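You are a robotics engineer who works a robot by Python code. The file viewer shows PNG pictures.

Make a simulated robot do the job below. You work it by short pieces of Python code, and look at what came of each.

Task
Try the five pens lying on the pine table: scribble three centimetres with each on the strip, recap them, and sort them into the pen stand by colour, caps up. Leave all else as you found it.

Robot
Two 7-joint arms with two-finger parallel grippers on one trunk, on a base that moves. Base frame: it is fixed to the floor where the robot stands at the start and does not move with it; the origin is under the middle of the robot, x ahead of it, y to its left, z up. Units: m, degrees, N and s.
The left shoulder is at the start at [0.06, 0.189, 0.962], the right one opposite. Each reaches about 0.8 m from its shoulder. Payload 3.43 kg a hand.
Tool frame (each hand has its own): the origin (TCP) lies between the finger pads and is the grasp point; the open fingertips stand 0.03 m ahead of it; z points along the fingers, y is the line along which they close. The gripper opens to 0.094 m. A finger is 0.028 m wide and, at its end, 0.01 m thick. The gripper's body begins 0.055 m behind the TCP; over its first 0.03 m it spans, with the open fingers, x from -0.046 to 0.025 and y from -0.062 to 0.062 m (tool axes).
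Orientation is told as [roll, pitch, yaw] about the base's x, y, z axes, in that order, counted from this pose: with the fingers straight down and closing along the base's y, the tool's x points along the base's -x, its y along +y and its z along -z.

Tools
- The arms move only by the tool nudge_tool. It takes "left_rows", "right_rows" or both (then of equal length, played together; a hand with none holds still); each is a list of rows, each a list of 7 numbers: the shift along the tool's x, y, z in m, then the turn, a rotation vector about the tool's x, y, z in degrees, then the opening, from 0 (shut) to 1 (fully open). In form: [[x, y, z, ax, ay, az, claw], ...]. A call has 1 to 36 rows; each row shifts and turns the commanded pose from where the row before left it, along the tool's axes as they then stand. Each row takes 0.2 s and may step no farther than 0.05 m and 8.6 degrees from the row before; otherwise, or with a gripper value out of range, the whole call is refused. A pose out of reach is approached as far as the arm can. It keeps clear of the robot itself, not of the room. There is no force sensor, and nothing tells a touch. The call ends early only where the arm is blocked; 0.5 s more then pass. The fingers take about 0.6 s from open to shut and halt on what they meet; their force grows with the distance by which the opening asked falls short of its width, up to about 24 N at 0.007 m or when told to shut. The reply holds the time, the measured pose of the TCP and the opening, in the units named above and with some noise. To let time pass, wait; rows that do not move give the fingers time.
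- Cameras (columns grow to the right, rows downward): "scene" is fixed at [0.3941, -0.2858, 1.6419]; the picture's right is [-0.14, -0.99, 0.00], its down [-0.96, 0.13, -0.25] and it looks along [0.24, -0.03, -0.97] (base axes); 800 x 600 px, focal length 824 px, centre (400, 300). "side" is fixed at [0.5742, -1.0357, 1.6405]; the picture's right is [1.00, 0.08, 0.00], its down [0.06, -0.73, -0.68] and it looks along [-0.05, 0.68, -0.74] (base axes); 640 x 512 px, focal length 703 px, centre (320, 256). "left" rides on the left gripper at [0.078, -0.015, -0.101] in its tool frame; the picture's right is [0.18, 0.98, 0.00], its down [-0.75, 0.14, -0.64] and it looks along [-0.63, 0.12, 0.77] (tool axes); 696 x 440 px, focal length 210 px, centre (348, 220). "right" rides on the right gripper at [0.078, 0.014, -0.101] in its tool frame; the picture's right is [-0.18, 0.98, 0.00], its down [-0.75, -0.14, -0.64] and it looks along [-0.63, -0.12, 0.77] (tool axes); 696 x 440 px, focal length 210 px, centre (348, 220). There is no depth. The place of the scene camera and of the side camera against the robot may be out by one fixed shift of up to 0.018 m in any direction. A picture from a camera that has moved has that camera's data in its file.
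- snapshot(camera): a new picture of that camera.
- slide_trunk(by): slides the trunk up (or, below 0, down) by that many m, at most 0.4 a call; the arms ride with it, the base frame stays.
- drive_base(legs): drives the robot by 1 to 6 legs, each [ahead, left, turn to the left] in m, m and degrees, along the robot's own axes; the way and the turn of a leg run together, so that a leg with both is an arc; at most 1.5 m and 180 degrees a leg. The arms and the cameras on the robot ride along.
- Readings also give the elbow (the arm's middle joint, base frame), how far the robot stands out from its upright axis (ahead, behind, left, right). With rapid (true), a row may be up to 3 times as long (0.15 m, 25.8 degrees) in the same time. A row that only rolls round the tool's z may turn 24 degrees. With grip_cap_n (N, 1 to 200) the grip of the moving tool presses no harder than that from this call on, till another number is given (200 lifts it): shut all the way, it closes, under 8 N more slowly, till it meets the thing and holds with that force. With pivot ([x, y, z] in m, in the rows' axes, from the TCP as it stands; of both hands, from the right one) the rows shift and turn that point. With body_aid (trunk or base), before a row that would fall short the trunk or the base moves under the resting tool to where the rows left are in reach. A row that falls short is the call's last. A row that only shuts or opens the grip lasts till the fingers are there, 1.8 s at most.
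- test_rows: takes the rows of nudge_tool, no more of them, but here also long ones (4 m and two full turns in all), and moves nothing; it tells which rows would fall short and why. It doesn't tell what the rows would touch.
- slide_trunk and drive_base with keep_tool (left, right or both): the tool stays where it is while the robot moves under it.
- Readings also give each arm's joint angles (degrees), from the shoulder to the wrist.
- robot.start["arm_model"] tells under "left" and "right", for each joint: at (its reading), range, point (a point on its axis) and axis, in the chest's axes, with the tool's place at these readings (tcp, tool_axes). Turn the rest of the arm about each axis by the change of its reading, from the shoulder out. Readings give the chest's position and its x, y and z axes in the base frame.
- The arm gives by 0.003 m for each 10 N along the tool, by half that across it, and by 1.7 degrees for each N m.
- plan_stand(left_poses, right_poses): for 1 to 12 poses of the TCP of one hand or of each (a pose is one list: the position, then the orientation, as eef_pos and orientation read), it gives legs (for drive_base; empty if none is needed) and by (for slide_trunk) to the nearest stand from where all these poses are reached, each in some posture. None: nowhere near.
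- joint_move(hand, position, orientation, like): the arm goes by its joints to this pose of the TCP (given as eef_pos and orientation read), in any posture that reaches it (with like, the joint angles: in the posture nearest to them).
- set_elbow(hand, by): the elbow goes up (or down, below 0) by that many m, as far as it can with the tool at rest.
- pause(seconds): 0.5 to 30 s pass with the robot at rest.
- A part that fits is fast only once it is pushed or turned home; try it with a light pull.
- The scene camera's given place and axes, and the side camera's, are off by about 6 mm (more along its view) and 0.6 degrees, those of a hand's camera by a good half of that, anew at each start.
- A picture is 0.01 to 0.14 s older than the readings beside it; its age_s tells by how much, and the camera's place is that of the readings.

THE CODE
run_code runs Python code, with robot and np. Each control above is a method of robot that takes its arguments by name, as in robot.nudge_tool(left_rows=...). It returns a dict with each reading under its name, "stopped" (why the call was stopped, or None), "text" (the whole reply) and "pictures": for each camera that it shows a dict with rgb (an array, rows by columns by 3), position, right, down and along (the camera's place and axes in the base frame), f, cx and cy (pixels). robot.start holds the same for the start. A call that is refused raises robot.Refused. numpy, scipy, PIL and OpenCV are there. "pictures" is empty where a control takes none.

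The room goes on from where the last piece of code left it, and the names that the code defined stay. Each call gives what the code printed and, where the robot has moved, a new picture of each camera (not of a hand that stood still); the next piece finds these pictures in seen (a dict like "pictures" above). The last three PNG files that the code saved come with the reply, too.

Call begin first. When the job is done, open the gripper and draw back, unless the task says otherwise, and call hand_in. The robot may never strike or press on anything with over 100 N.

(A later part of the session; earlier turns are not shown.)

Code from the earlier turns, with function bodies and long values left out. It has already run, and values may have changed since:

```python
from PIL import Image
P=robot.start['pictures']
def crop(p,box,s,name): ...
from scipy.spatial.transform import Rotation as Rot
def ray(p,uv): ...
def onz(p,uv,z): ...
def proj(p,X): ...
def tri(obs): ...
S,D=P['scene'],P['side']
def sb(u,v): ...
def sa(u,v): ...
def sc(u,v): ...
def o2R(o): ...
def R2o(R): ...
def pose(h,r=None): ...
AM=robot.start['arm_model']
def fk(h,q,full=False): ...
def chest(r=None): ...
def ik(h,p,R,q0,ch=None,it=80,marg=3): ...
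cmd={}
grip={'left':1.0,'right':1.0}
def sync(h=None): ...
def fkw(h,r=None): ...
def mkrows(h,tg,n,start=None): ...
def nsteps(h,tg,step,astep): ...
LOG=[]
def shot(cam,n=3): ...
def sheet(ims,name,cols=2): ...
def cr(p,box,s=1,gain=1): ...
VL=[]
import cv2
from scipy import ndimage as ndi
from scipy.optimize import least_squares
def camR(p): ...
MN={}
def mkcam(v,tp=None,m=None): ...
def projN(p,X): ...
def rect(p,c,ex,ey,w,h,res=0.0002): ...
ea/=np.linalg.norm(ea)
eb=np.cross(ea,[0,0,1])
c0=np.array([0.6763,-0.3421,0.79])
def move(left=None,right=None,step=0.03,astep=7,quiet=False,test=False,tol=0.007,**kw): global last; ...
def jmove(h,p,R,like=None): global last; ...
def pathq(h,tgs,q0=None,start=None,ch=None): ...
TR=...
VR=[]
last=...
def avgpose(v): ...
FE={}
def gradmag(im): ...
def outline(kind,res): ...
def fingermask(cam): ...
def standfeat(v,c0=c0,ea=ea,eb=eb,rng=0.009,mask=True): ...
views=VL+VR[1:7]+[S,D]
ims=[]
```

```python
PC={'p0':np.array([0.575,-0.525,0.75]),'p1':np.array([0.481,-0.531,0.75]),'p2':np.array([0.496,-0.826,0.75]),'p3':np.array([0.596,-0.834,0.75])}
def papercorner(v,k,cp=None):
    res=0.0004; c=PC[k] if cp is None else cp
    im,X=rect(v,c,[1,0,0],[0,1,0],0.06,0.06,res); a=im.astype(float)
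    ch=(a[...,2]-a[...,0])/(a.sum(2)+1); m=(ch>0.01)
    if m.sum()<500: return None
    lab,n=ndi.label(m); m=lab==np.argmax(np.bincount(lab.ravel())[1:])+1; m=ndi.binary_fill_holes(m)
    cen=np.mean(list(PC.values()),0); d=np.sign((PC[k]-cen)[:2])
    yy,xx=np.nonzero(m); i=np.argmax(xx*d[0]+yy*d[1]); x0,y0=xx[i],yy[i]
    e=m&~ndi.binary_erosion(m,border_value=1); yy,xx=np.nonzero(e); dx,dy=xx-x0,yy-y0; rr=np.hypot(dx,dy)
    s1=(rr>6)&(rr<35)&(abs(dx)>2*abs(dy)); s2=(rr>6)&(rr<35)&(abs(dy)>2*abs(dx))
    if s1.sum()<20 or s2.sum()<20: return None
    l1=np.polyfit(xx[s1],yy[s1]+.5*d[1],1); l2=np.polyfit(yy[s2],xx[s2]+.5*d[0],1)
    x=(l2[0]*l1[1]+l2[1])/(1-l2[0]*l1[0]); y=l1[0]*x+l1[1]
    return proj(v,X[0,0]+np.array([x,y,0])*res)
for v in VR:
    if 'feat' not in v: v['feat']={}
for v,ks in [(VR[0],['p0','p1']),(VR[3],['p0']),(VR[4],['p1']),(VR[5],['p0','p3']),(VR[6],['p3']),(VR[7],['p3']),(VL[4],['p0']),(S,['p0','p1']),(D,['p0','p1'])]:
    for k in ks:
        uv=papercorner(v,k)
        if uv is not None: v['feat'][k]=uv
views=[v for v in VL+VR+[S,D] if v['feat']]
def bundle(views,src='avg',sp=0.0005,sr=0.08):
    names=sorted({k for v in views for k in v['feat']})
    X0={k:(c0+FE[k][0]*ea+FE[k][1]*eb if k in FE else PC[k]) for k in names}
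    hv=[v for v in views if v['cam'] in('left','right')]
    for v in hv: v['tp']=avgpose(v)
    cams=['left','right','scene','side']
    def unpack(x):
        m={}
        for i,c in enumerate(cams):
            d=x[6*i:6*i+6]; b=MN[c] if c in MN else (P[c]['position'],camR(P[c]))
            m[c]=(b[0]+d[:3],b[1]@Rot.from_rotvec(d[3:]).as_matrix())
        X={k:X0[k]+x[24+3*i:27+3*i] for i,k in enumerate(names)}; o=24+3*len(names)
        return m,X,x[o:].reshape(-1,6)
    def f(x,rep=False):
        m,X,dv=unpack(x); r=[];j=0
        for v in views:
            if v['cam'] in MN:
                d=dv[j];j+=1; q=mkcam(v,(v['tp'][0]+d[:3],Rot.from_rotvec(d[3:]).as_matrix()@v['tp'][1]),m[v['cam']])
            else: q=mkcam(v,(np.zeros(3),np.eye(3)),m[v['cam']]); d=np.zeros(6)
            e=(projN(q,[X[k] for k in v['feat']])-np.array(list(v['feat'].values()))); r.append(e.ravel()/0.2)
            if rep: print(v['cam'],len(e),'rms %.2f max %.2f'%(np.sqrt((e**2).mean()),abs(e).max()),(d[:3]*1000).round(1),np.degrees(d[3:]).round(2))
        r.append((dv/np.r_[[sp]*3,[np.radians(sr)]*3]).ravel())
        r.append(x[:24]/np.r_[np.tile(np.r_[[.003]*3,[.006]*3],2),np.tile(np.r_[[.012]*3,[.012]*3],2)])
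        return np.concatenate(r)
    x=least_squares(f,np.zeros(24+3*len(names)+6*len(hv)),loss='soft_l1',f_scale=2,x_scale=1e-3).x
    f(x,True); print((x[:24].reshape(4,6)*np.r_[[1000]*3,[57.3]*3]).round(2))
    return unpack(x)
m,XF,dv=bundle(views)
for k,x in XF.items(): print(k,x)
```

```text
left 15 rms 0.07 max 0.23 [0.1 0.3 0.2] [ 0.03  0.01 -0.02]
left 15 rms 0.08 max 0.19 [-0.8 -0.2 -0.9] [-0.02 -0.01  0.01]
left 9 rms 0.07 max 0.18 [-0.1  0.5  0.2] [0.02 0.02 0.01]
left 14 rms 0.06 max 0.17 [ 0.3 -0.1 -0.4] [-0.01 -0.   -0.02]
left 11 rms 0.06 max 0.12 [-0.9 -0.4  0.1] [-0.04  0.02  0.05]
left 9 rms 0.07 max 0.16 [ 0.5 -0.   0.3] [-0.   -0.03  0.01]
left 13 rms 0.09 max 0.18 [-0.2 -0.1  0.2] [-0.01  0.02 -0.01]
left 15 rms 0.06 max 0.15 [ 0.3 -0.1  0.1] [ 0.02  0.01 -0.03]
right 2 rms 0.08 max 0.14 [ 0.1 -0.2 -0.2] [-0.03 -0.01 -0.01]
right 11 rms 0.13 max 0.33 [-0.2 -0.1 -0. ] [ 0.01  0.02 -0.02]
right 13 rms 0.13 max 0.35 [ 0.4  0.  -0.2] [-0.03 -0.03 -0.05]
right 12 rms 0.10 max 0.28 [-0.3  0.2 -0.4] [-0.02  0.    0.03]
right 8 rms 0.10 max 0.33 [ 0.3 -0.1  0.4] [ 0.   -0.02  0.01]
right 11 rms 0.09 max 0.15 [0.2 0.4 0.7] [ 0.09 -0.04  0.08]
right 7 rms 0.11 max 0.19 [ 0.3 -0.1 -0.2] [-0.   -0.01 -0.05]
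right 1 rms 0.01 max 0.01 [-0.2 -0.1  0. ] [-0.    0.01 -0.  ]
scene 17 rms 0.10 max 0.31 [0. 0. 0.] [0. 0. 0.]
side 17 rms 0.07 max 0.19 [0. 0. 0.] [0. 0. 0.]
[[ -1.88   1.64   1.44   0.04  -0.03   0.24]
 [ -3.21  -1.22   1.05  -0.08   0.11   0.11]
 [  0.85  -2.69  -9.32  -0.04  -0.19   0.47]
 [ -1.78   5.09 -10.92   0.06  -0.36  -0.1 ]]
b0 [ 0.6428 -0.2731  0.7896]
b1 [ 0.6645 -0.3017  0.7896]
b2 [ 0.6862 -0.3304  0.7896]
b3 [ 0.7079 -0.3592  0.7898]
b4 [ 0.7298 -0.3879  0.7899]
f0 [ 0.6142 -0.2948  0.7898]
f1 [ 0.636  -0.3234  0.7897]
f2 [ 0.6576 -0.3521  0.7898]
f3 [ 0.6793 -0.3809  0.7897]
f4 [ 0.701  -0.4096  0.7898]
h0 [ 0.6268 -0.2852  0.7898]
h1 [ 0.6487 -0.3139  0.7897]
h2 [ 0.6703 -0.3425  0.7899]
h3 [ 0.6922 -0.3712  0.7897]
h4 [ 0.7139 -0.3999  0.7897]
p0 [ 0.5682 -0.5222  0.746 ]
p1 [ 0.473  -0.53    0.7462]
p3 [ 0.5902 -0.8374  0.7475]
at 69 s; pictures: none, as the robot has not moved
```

```python
MC=dict(m); I0=(np.zeros(3),np.eye(3))
j=0
for v in views:
    if v['cam'] in MN:
        d=dv[j];j+=1; v['tp']=(v['tp'][0]+d[:3],Rot.from_rotvec(d[3:]).as_matrix()@v['tp'][1])
def cal(v):
    if v['cam'] in MN: return mkcam(v,v.get('tp') or avgpose(v))
    return mkcam(v,I0)
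from PIL import ImageDraw
def rview(v,c,ex,ey,w,h,res=0.0002,tick=0.01,gain=1.0):
    im,X=rect(v,c,ex,ey,w,h,res); im=Image.fromarray(np.clip(im*gain,0,255).astype(np.uint8)); d=ImageDraw.Draw(im); W,H=im.size
    for k in range(-int(w/2/tick),int(w/2/tick)+1):
        x=W/2+k*tick/res-.5; d.line([(x,0),(x,8)],fill=(255,255,0)); d.line([(x,H-8),(x,H)],fill=(255,255,0)); d.text((x+2,8),'%g'%round(k*tick*1000,1),fill=(255,255,0))
    for k in range(-int(h/2/tick),int(h/2/tick)+1):
        y=H/2+k*tick/res-.5; d.line([(0,y),(8,y)],fill=(255,255,0)); d.line([(W-8,y),(W,y)],fill=(255,255,0)); d.text((10,y-5),'%g'%round(k*tick*1000,1),fill=(255,255,0))
    return im
Sc=cal(S);Dc=cal(D)
for n,a,b in [('red end',sb(192,1123),sc(186,116)),('red cap',sb(738,997),sc(186,372)),('blk end',sa(85,556),sc(788,588)),('blk cap',sa(606,636),sc(692,910)),('cup1rim',sa(412,275),sc(932,645)),('cup1 pen',sa(610,335),sc(803,603)),('tabcorner',(235,167),(494,238)),('tabcorner2',(311,549),(243,238))]:
    print(n,*tri([(Sc,a),(Dc,b)]))
e0=onz(Sc,sb(192,1123),0.751);e1=onz(Sc,sb(738,997),0.751);u=(e1-e0)/np.linalg.norm(e1-e0);print(e0,e1,np.linalg.norm(e1-e0))
ims=[rview(cal(v),(e0+e1)/2,u,np.cross(u,[0,0,1]),0.17,0.03,0.000125,gain=1.4) for v in [S,VL[2],VR[1],VR[2],VL[5],D]]
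sheet(ims,'a.png',1)
ims=[rview(cal(v),[0.74,-0.72,0.751],[0,-1,0],[-1,0,0],0.56,0.26,0.0008,tick=0.04,gain=1.2) for v in [VR[0],VR[7],VR[8],VR[9],S,VL[0]]]
sheet(ims,'b.png',2)
```

```text
red end [ 0.4932 -0.2427  0.754 ] [0.0004, 0.0004]
red cap [ 0.5059 -0.3917  0.7517] [0.0002, 0.0002]
blk end [ 0.7617 -0.4795  0.7507] [0.0006, 0.0006]
blk cap [ 0.7151 -0.6217  0.7522] [0.0002, 0.0002]
cup1rim [ 0.7898 -0.5586  0.8447] [0.0008, 0.0008]
cup1 pen [ 0.7339 -0.5818  0.9059] [0.0015, 0.0015]
tabcorner [ 0.8029 -0.1511  0.7459] [0.0008, 0.0008]
tabcorner2 [ 0.3673 -0.1881  0.7485] [0.0025, 0.0025]
[ 0.4939 -0.2425  0.751 ] [ 0.5058 -0.3919  0.751 ] 0.1498581103509966
at 69 s; pictures: a.png, b.png
```

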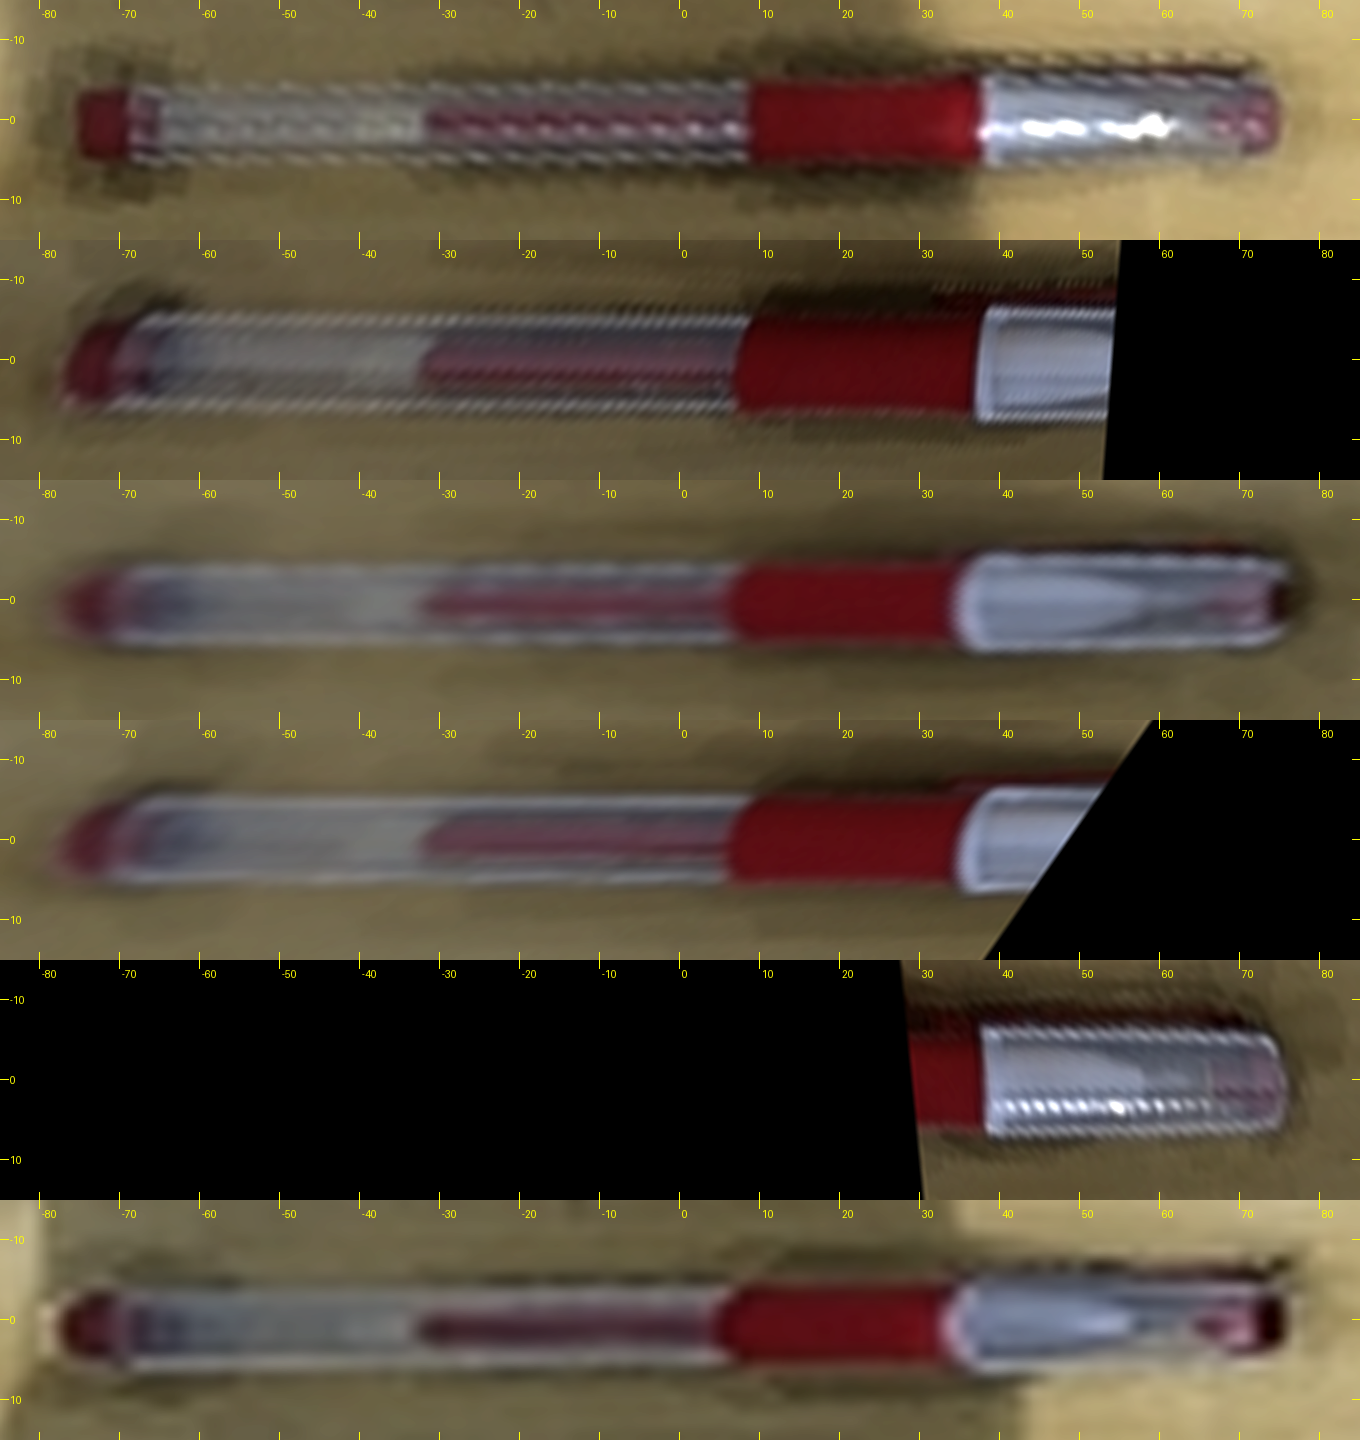

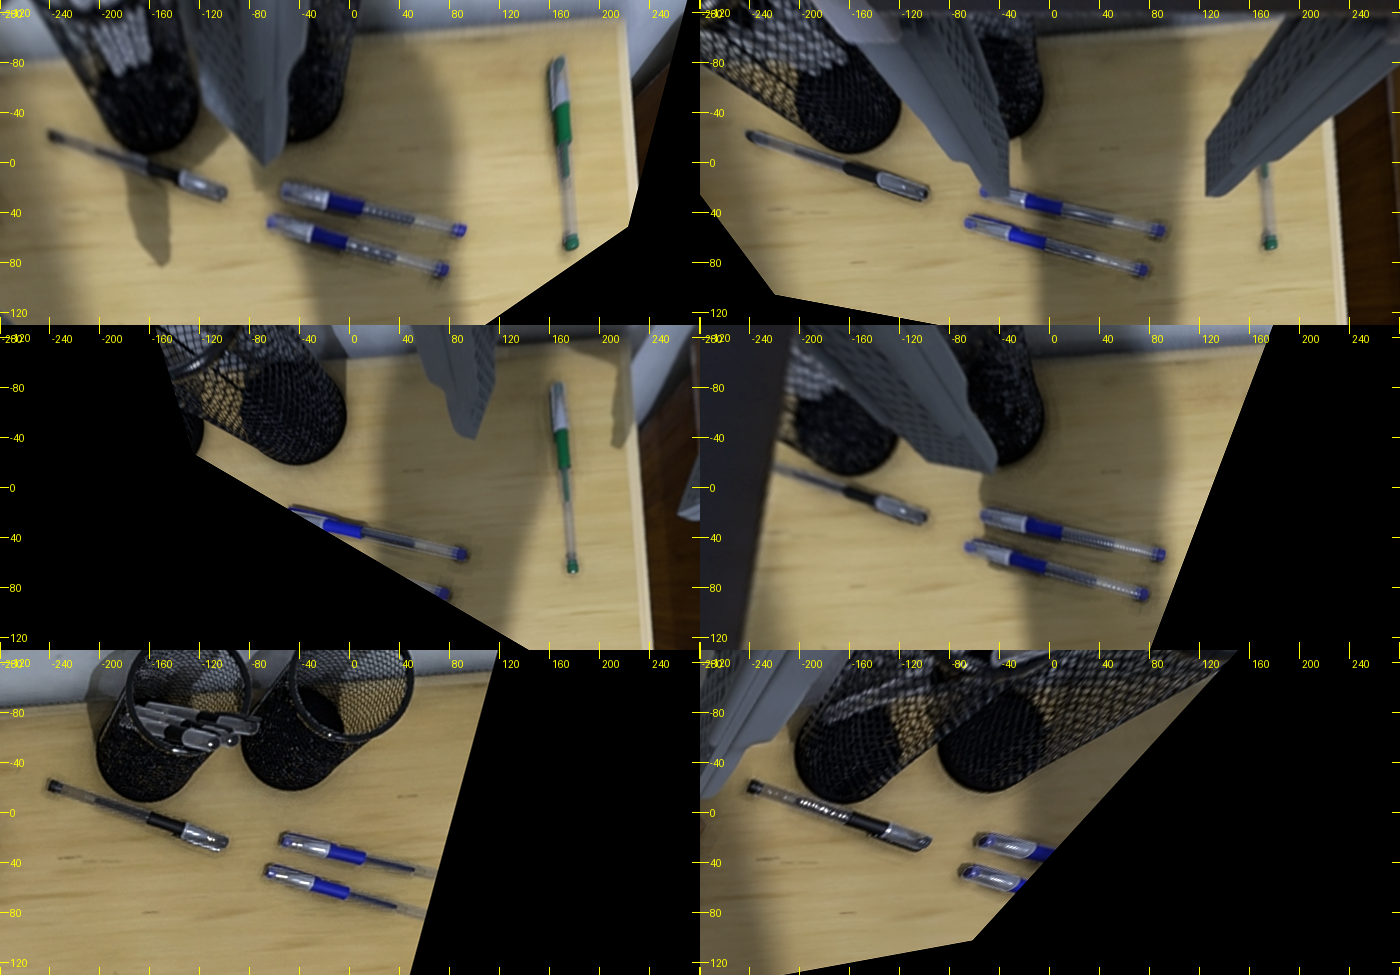

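```python
def Rxz(x,z):
    z=np.array(z,float);z/=np.linalg.norm(z);x=np.array(x,float);x-=z*(x@z);x/=np.linalg.norm(x);return np.c_[x,np.cross(z,x),z]
def hd(a): return np.array([np.cos(np.radians(a)),np.sin(np.radians(a)),0])
UP=np.array([0,0,1.])
def Rwrite(head,al):
    a=np.radians(al); return Rxz(-UP,hd(head)*np.cos(a)-UP*np.sin(a))
rng_=np.random.default_rng(0)
def iks(h,p,R,n=25,ch=None):
    rg=np.array(AM[h]['range']);out=[]
    for i in range(n):
        q0=np.r_[0,30,30,95,rng_.uniform(-150,150),rng_.uniform(-100,50),rng_.uniform(-160,160)]
        q,e=ik(h,p,R,q0,ch=ch)
        if e<5e-4 and not any(abs(q[4:]-o[4:]).max()<40 for o in out): out.append(q)
    return out
for head in (60,75,90):
    print('head',head)
    for q in iks('right',np.array([0.55,-0.52,0.92])-0.026*hd(head),Rxz(UP,hd(head))): print(' two',q.round())
    Rw=Rwrite(head,30)
    for y in (-0.58,-0.72):
        for q in iks('right',np.array([0.535,y,0.747])-Rw@[0.077,0,0.026],Rw): print(' write',y,q.round())
for q in iks('left',[0.55,-0.52,1.01],o2R([0,0,0])): print(' B',q.round())
for i in (0,4):
  for yaw in (-53,127):
    for q in iks('left',XF['h%d'%i]+[0,0,0.17],o2R([0,0,yaw])): print(' B hole',i,yaw,q.round())
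for q in iks('right',[0.499,-0.307,0.777],o2R([0,0,94.5])): print(' pick',q.round())
```

```text
head 60
 two [ -14.   50.   58.   95.  -48. -106.  163.]
 write -0.58 [-13.  44.  62.  90. -42. -72. -13.]
 write -0.72 [ 25.  44.  62.  87. -77. -62. -15.]
head 75
 two [ -6.  50.  55.  87. -70. -94. 168.]
 write -0.58 [ -7.  55.  42.  98. -61. -67. -16.]
 write -0.72 [ 24.  56.  40.  95. -93. -59. -13.]
head 90
 two [ -3.  78.   1. 112. -87. -91. 169.]
 two [  -3.   36.   86.   46.  -87.  -89. -168.]
 write -0.58 [ -5.  55.  41.  91. -81. -61.  -8.]
 write -0.72 [  22.   34.   88.   44. -119.  -66.   15.]
 B [-24.  15.  20. 115.  -0.  31.  24.]
 B hole 0 -53 [ 15.  47. -15. 119.  -0.  29. -68.]
 B hole 0 127 [ 15.  48. -16. 120.  -0.  29. 112.]
 B hole 4 -53 [ -1.  51.  -5.  93.  -0.  41. -52.]
 B hole 4 127 [ -1.  57. -18. 100.  -0.  40. 128.]
 pick [-62.  78.  14.  45.   0.  43. -33.]
at 69 s; pictures: none, as the robot has not moved
```

```python
def ikn(h,p,R,q0,ch=None):
    # redundancy: scan joint 3, return the solutions
    out=[]
    for j3 in (0,20,40,60,80):
        q=np.array(q0,float);q[1]+= (q[2]-j3)*.5;q[3]+=(q[2]-j3)*.5;q[2]=j3
        q,e=ik(h,p,R,q,ch=ch,marg=0)
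        if e<5e-4: out.append(q)
    return out
for x,y,z in [(0.58,-0.52,0.95),(0.60,-0.50,0.97),(0.60,-0.46,0.97),(0.60,-0.46,1.0)]:
    print((x,y,z),'B',[q.round() for q in ikn('left',[x,y,z+0.09],o2R([0,0,0]),[-20,15,20,115,0,30,20])[1:2]])
    for head in (70,85,100):
        print('  ',head,[q.round().astype(int).tolist() for q in ikn('right',np.array([x,y,z])-0.026*hd(head),Rxz(UP,hd(head)),[-6,50,30,100,-70,-90,150])[::2]])
```

```text
(0.58, -0.52, 0.95) B [array([-22.,  16.,  15., 109.,  -0.,  39.,  22.])]
   70 [[-7, 71, 7, 123, -65, -99, 162], [-7, 50, 42, 100, -64, -96, 168], [-7, 43, 55, 91, -64, -94, 172]]
   85 [[-3, 73, 0, 115, -82, -91, 172], [-3, 73, 1, 115, -82, -91, 172], [-3, 73, 0, 115, -82, -91, 172]]
   100 []
(0.6, -0.5, 0.97) B [array([-18.,  17.,  13., 106.,  -0.,  44.,  18.])]
   70 [[-10, 67, 4, 122, -60, -97, 168], [-10, 51, 34, 104, -60, -95, 172], [-10, 51, 34, 104, -60, -95, 172]]
   85 []
   100 []
(0.6, -0.46, 0.97) B [array([-12.,  15.,  14., 108.,  -0.,  43.,  12.])]
   70 [[-18, 68, 4, 121, -52, -98, 170], [-18, 59, 19, 112, -52, -96, 172], [-18, 59, 19, 112, -52, -96, 172]]
   85 []
   100 []
(0.6, -0.46, 1.0) B [array([-12.,  13.,  11., 108.,  -0.,  48.,  12.])]
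   70 [[-18, 62, 3, 125, -52, -96, 172], [-18, 62, 3, 125, -52, -96, 172], [-18, 62, 4, 125, -52, -96, 172]]
   85 []
   100 []
at 69 s; pictures: none, as the robot has not moved
```

```python
for x,y,z in [(0.52,-0.52,0.92),(0.50,-0.50,0.90),(0.52,-0.50,0.88),(0.50,-0.47,0.90)]:
    print((x,y,z),'B',[q.round() for q in ikn('left',[x,y,z+0.09],o2R([0,0,0]),[-20,15,20,115,0,30,20])[::2]])
    for head in (70,80,90):
        print('  ',head,[q.round().astype(int).tolist() for q in ikn('right',np.array([x,y,z])-0.026*hd(head),Rxz(UP,hd(head)),[-6,50,30,100,-70,-90,150])[::2]])
```

```text
(0.52, -0.52, 0.92) B [array([-26.,  21.,   2., 131.,  -0.,  26.,  26.]), array([-26.,  -0.,  39., 109.,  -0.,  33.,  26.]), array([-26., -18.,  66.,  90.,  -0.,  42.,  26.])]
   70 [[-9, 77, 12, 124, -65, -106, 150], [-9, 55, 49, 100, -63, -102, 158], [-9, 35, 81, 77, -62, -96, 169]]
   80 [[-5, 76, 9, 120, -77, -96, 155], [-5, 56, 45, 97, -76, -95, 163], [-5, 40, 73, 76, -75, -92, 172]]
   90 [[-3, 76, 5, 115, -87, -91, 163], [-3, 57, 40, 93, -87, -91, 169], [-3, 52, 50, 86, -87, -91, 172]]
(0.5, -0.5, 0.9) B [array([-24.,  21.,   5., 136.,  -0.,  19.,  24.]), array([-24.,  -3.,  42., 114.,  -0.,  27.,  24.]), array([-24., -17.,  64.,  99.,  -0.,  34.,  24.])]
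   70 [[-16, 82, 13, 122, -60, -111, 149], [-16, 60, 51, 98, -57, -106, 157], [-16, 40, 82, 73, -55, -99, 167]]
   80 [[-11, 80, 10, 119, -72, -100, 152], [-11, 60, 47, 95, -71, -97, 160], [-11, 42, 78, 70, -70, -94, 171]]
   90 [[-8, 80, 7, 114, -82, -93, 159], [-8, 61, 42, 91, -82, -92, 166], [-8, 50, 62, 76, -82, -91, 172]]
(0.52, -0.5, 0.88) B [array([-22.,  26.,   5., 132.,  -0.,  17.,  23.]), array([-22.,   3.,  43., 109.,  -0.,  25.,  23.]), array([-22., -18.,  75.,  87.,  -0.,  37.,  23.])]
   70 [[-15, 85, 11, 117, -60, -108, 153], [-15, 64, 48, 92, -58, -104, 160], [-15, 46, 79, 67, -56, -97, 169]]
   80 [[-10, 84, 8, 113, -72, -98, 156], [-10, 64, 44, 89, -71, -96, 163], [-10, 50, 72, 67, -70, -93, 172]]
   90 [[-8, 84, 5, 108, -83, -92, 163], [-8, 66, 40, 85, -83, -92, 169], [-8, 61, 49, 78, -82, -91, 172]]
(0.5, -0.47, 0.9) B [array([-18.,  19.,   5., 138.,  -0.,  17.,  18.]), array([-18.,  -4.,  43., 116.,  -0.,  26.,  18.]), array([-18., -17.,  61., 104.,  -0.,  32.,  18.])]
   70 [[-25, 81, 12, 121, -51, -114, 154], [-25, 60, 49, 97, -48, -108, 161], [-25, 40, 81, 72, -46, -100, 170]]
   80 [[-18, 80, 9, 118, -65, -103, 155], [-18, 60, 46, 94, -63, -99, 162], [-18, 43, 77, 70, -62, -94, 172]]
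   90 [[-15, 80, 6, 113, -76, -95, 161], [-15, 61, 42, 90, -76, -93, 167], [-15, 52, 58, 78, -75, -92, 172]]
at 69 s; pictures: none, as the robot has not moved
```

```python
HEAD=75; RA=Rxz(UP,hd(HEAD)); PG=np.array([0.52,-0.52,0.92]); PA=PG-0.026*hd(HEAD)
QA=[-7,62,35,105,-70,-99,158]
move(right=([0.52,-0.55,0.96],o2R([0,0,90]),0.11))
def jsim(h,q1,q0=None):
    q0=np.array(q0 if q0 is not None else last[h+'_joint angles'],float);cp,cR=chest()
    for s in np.linspace(0,1,9):
        X,T=fk(h,q0+(np.array(q1)-q0)*s); X=cR@X+cp;T=cR@T
        print('  tcp',X.round(3),'tip',(X+T@[0.09,0,0.026]).round(3),'cam',(X+T@[0.11,0,-0.11]).round(3))
q,e=ik('right',PA,RA,QA); print(q,e); jsim('right',q)
jmove('right',PA,RA,q); print(last['text'])
```

```text
right [ 0.5188 -0.552   0.9611] err [-1.2 -2.   1.1] [ 0.1 -0.2  0.1] w 0.011 q [-39  24  21 111   0  24 -51] cz 1.1662
[ -6.3671  62.8609  36.0746 105.5343 -70.4348 -98.7955 157.0812] 1.001946926644457e-06
  tcp [ 0.518 -0.551  0.962] tip [ 0.519 -0.641  0.936] cam [ 0.518 -0.661  1.072]
  tcp [ 0.56  -0.558  0.929] tip [ 0.532 -0.639  0.892] cam [ 0.504 -0.668  1.024]
  tcp [ 0.587 -0.558  0.901] tip [ 0.537 -0.617  0.848] cam [ 0.489 -0.657  0.971]
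  tcp [ 0.599 -0.553  0.879] tip [ 0.533 -0.578  0.817] cam [ 0.475 -0.632  0.929]
  tcp [ 0.597 -0.545  0.865] tip [ 0.521 -0.53   0.811] cam [ 0.459 -0.599  0.912]
  tcp [ 0.582 -0.536  0.861] tip [ 0.506 -0.487  0.837] cam [ 0.446 -0.573  0.926]
  tcp [ 0.56  -0.53   0.869] tip [ 0.496 -0.465  0.891] cam [ 0.444 -0.569  0.965]
  tcp [ 0.535 -0.532  0.89 ] tip [ 0.5   -0.476  0.956] cam [ 0.458 -0.596  1.008]
  tcp [ 0.513 -0.545  0.92 ] tip [ 0.52 -0.52  1.01] cam [ 0.485 -0.651  1.03 ]
code19:11: UserWarning: Gimbal lock detected. Setting third angle to zero since it is not possible to uniquely determine all angles.
  jmove('right',PA,RA,q); print(last['text'])
J right [ 0.5132 -0.5453  0.9203] err [-0.1 -0.2  0.3] [-0.   0.   0.1] q [ -6  62  35 108 -70 -99 157] cz 1.1591 None
time: 74.1
left_eef_pos: [0.4509, -0.1475, 1.0212]
left_orientation: [-0.2, 0.2, 0.2]
left_grip_width: 0.0941
left_joint angles: [50.1, 3.7, 32.0, 109.4, -0.1, 35.2, -49.9]
left_elbow: [0.33, -0.2924, 1.4278]
right_eef_pos: [0.5132, -0.5453, 0.9203]
right_orientation: [-31.9, 90.0, -136.8]
right_grip_width: 0.011
right_joint angles: [-6.5, 62.3, 34.6, 107.8, -70.4, -98.7, 156.9]
right_elbow: [0.5395, -0.7351, 1.1818]
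trunk travel left (down, up): [-0.734, 0.256]
robot x, y, heading: [0.1911, -0.581, -0.3]
stands out: [0.419, 0.23, 0.493, 0.26]
chest position: [0.1902, -0.5782, 1.1591]
chest axes: [[1.0, 0.0002, -0.0012], [-0.0002, 1.0, -0.0008], [0.0012, 0.0008, 1.0]]
at 74 s; pictures: scene, right, side
```

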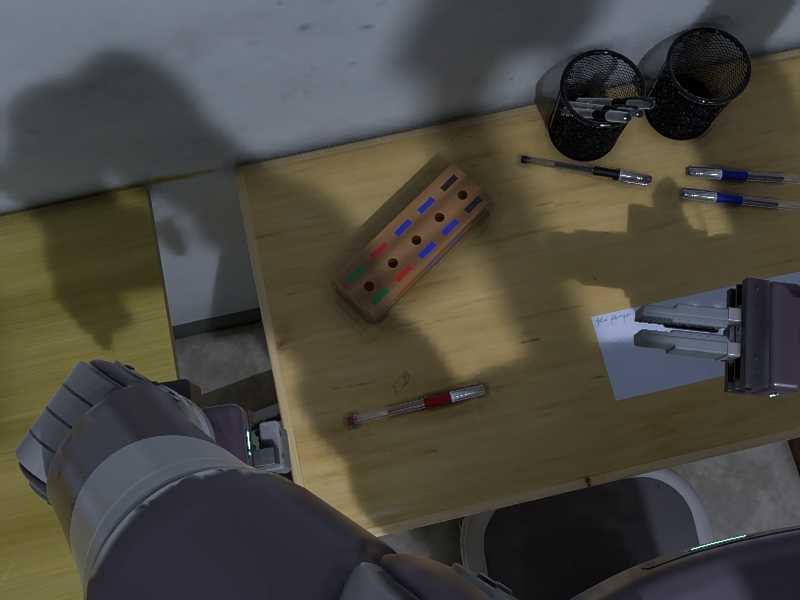

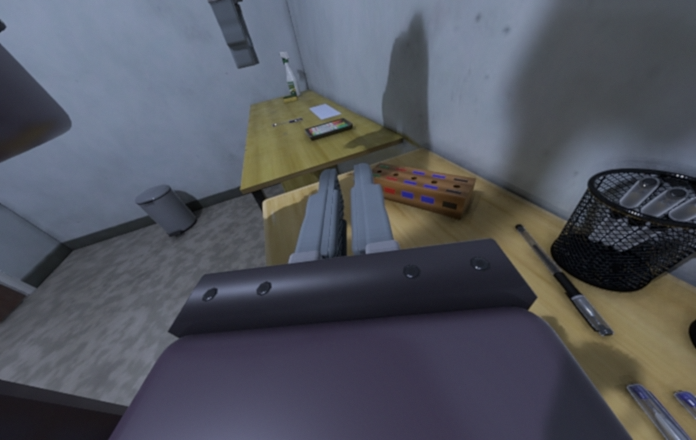

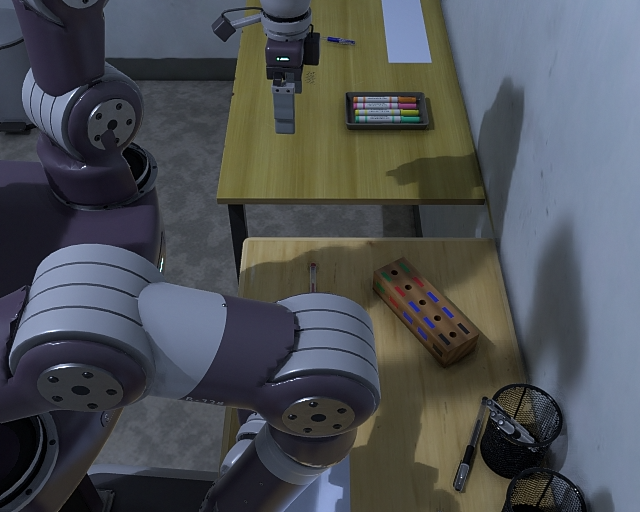

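```python
import warnings; warnings.filterwarnings('ignore')
RB=o2R([0,0,HEAD-90])
move(left=([0.52,-0.52,1.06],RB,0.13))
move(left=([0.52,-0.52,1.01],RB,0.13))
last=robot.pause(seconds=0.5)
vl=cal(shot('left',4));vr=cal(shot('right',4));vs=cal(shot('scene',4))
sheet([cr(vl,(260,90,440,280),3.8),cr(vr,(260,0,440,270),3.2)],'a.png')
pB,RB_=pose('left');pA,RA_=pose('right')
sheet([rview(vl,pA+RA_@[0.014,0,0],RA_[:,2],RA_[:,1],0.14,0.06,0.0001,gain=1.3),rview(vr,pB-RB_@[0,0.016,0],RB_[:,2],RB_[:,0],0.14,0.06,0.0001,gain=1.3)],'b.png',1)
```

```text
left [ 0.5194 -0.5196  1.0595] err [-0.6  0.4 -0.5] [ 0.4 -0.   0.3] w 0.012 q [-26  -1  28 113   0  40  12] cz 1.169
left [ 0.5206 -0.5216  1.0093] err [ 0.6 -1.6 -0.7] [0.3 0.1 0.3] w 0.012 q [-26   3  33 113   0  32  12] cz 1.1617
at 78 s; pictures: scene, right, left, side, a.png, b.png
```

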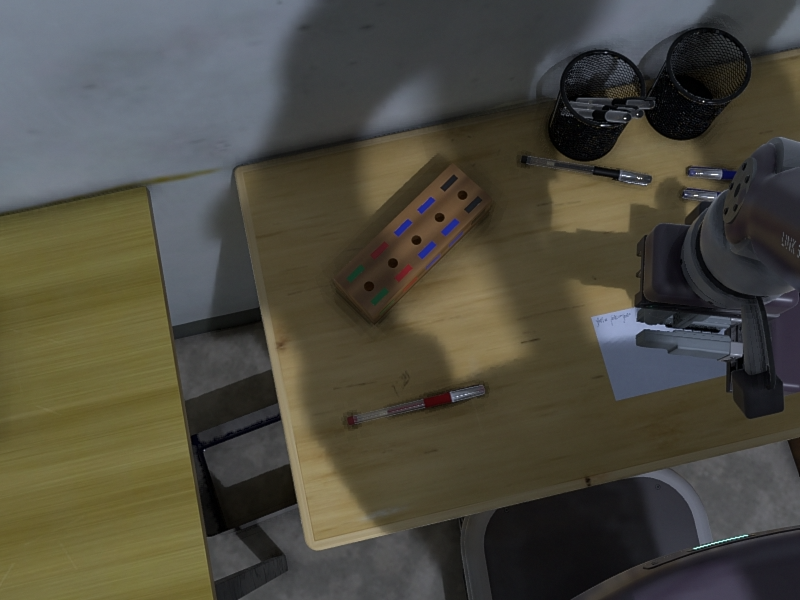

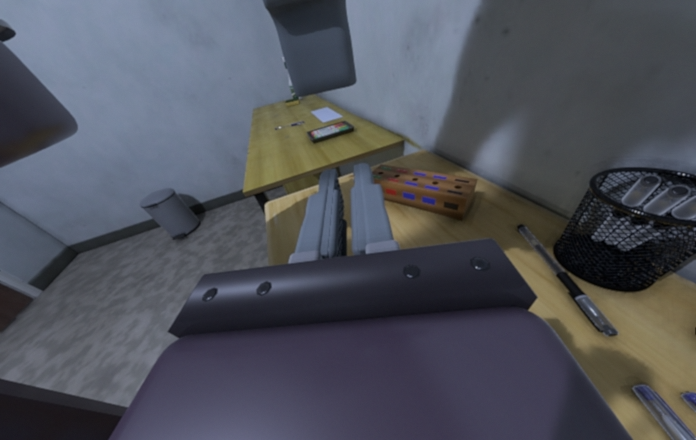

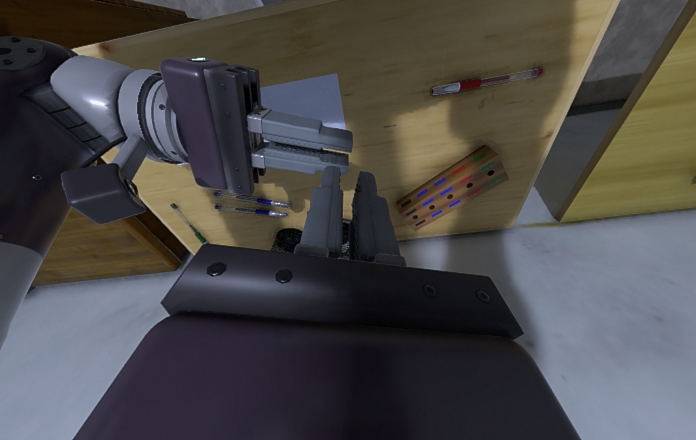

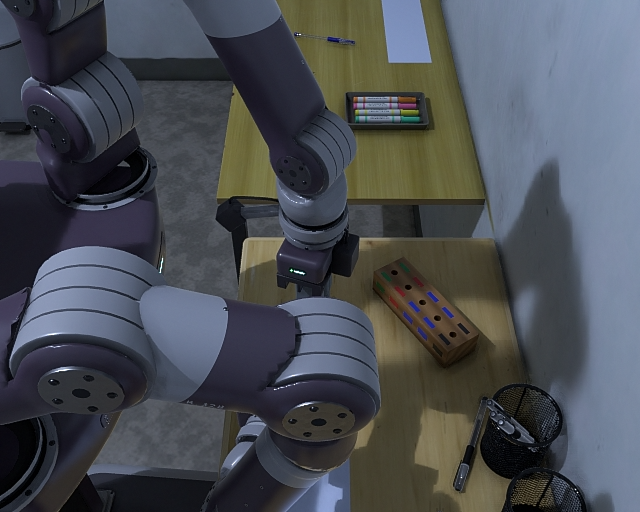

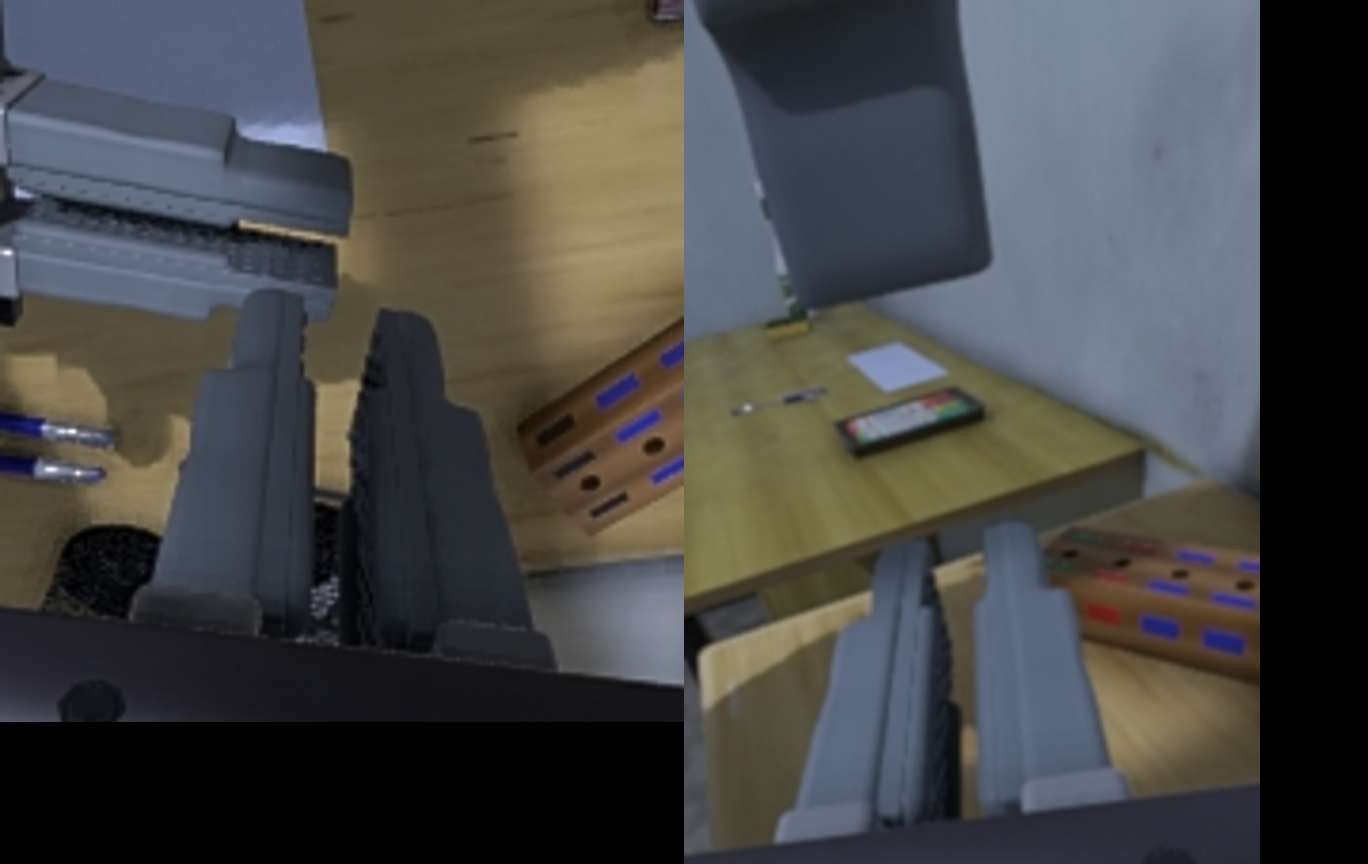

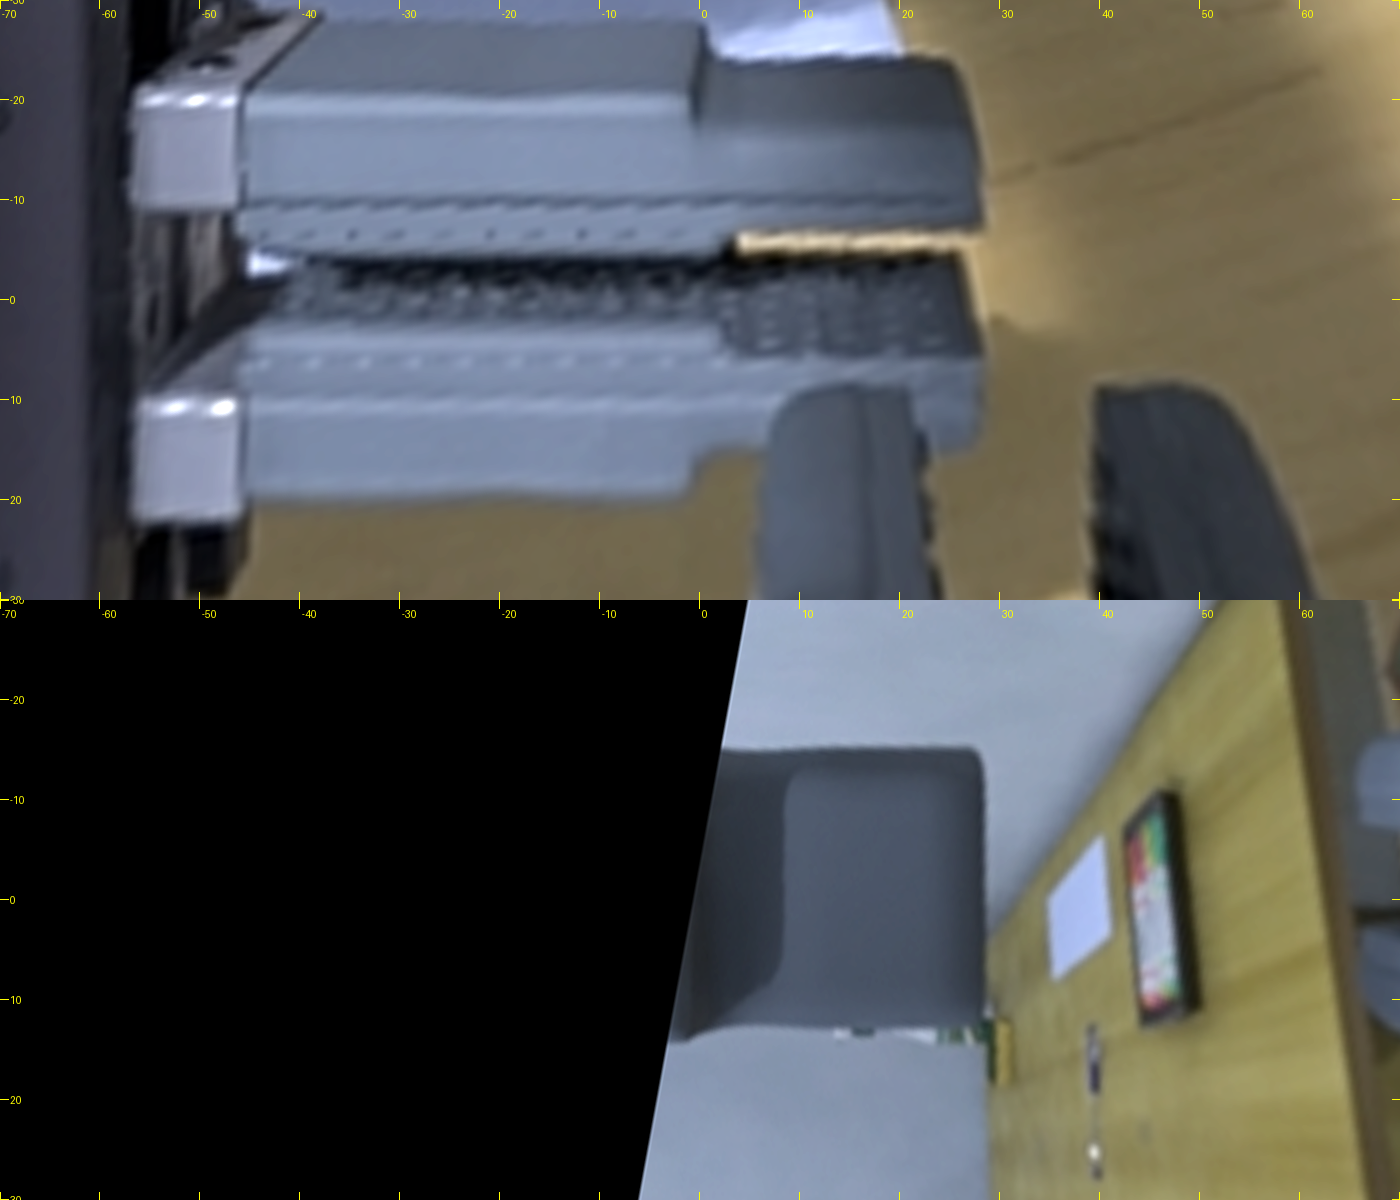

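```python
PARK=([0.42,-0.08,1.04],o2R([0,0,0]))
move(left=([0.52,-0.52,1.06],RB))
move(left=(*PARK,0.4))
move(right=(PA+[0,0,0.05],RA,0.35))
def Rpick(u): return Rxz(u,-UP)
red_c=(e0+e1)/2; red_u=u.copy()
g=red_c-0.010*red_u
q,e=ik('right',[0.52,-0.45,0.98],Rpick(red_u),[-45,30,20,100,0,28,-45]); print(q,e); jsim('right',q)
jmove('right',np.array([0.52,-0.45,0.98]),Rpick(red_u),q)
move(right=([g[0],g[1],0.86],Rpick(red_u)))
move(right=([g[0],g[1],0.80],Rpick(red_u)))
last=robot.pause(seconds=0.5)
vr=cal(shot('right',3)); pA,RA_=avgpose(vr)
rview(vr,[g[0],g[1],0.751],RA_[:,0],-RA_[:,1],0.2,0.07,0.00015,gain=1.3).save('a.png')
```

```text
left [ 0.5201 -0.5195  1.0585] err [ 0.1  0.5 -1.5] [0.3 0.  0.3] w 0.012 q [-26  -2  28 113   0  41  11] cz 1.1616
left [ 0.4202 -0.079   1.0389] err [ 0.2  1.  -1.1] [-0.  -0.2 -0.2] w 0.0377 q [ 61  10  27 103   0  40 -62] cz 1.1691
right [ 0.5123 -0.5459  0.971 ] err [-1.  -0.8  1. ] [-0.1  0.   0. ] w 0.0329 q [ -6  52  34 117 -70 -98 158] cz 1.1614
[-49.3044  31.6357  15.9568  94.8211   0.1133  37.4967 -45.3122] 3.098352712830766e-05
  tcp [ 0.511 -0.544  0.97 ] tip [ 0.518 -0.519  1.06 ] cam [ 0.483 -0.65   1.081]
  tcp [ 0.534 -0.525  0.926] tip [ 0.497 -0.468  0.991] cam [ 0.456 -0.588  1.045]
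  tcp [ 0.562 -0.516  0.895] tip [ 0.496 -0.452  0.914] cam [ 0.446 -0.555  0.99 ]
  tcp [ 0.59  -0.512  0.88 ] tip [ 0.513 -0.466  0.853] cam [ 0.454 -0.551  0.944]
  tcp [ 0.61  -0.508  0.88 ] tip [ 0.535 -0.497  0.824] cam [ 0.473 -0.565  0.926]
  tcp [ 0.615 -0.501  0.893] tip [ 0.551 -0.53   0.83 ] cam [ 0.492 -0.583  0.942]
  tcp [ 0.602 -0.489  0.914] tip [ 0.555 -0.551  0.861] cam [ 0.507 -0.591  0.984]
  tcp [ 0.57  -0.471  0.943] tip [ 0.546 -0.555  0.907] cam [ 0.519 -0.584  1.038]
  tcp [ 0.52 -0.45  0.98] tip [ 0.527 -0.54   0.954] cam [ 0.529 -0.56   1.09 ]
J right [ 0.5209 -0.4489  0.9805] err [0.9 1.1 0.5] [ 0.  0. -0.] q [-49  34  11  98   0  37 -45] cz 1.1603 None
right [ 0.5002 -0.3074  0.8596] err [ 1.1 -0.2 -0.4] [-0.3  0.1 -0.1] w 0.0329 q [-61  68   5  63   0  44 -33] cz 1.1642
right [ 0.4991 -0.3065  0.7997] err [ 0.   0.7 -0.3] [-0.2 -0.  -0.1] w 0.0329 q [-61  77   5  56   0  42 -33] cz 1.1643
at 91 s; pictures: scene, right, left, side, a.png
```

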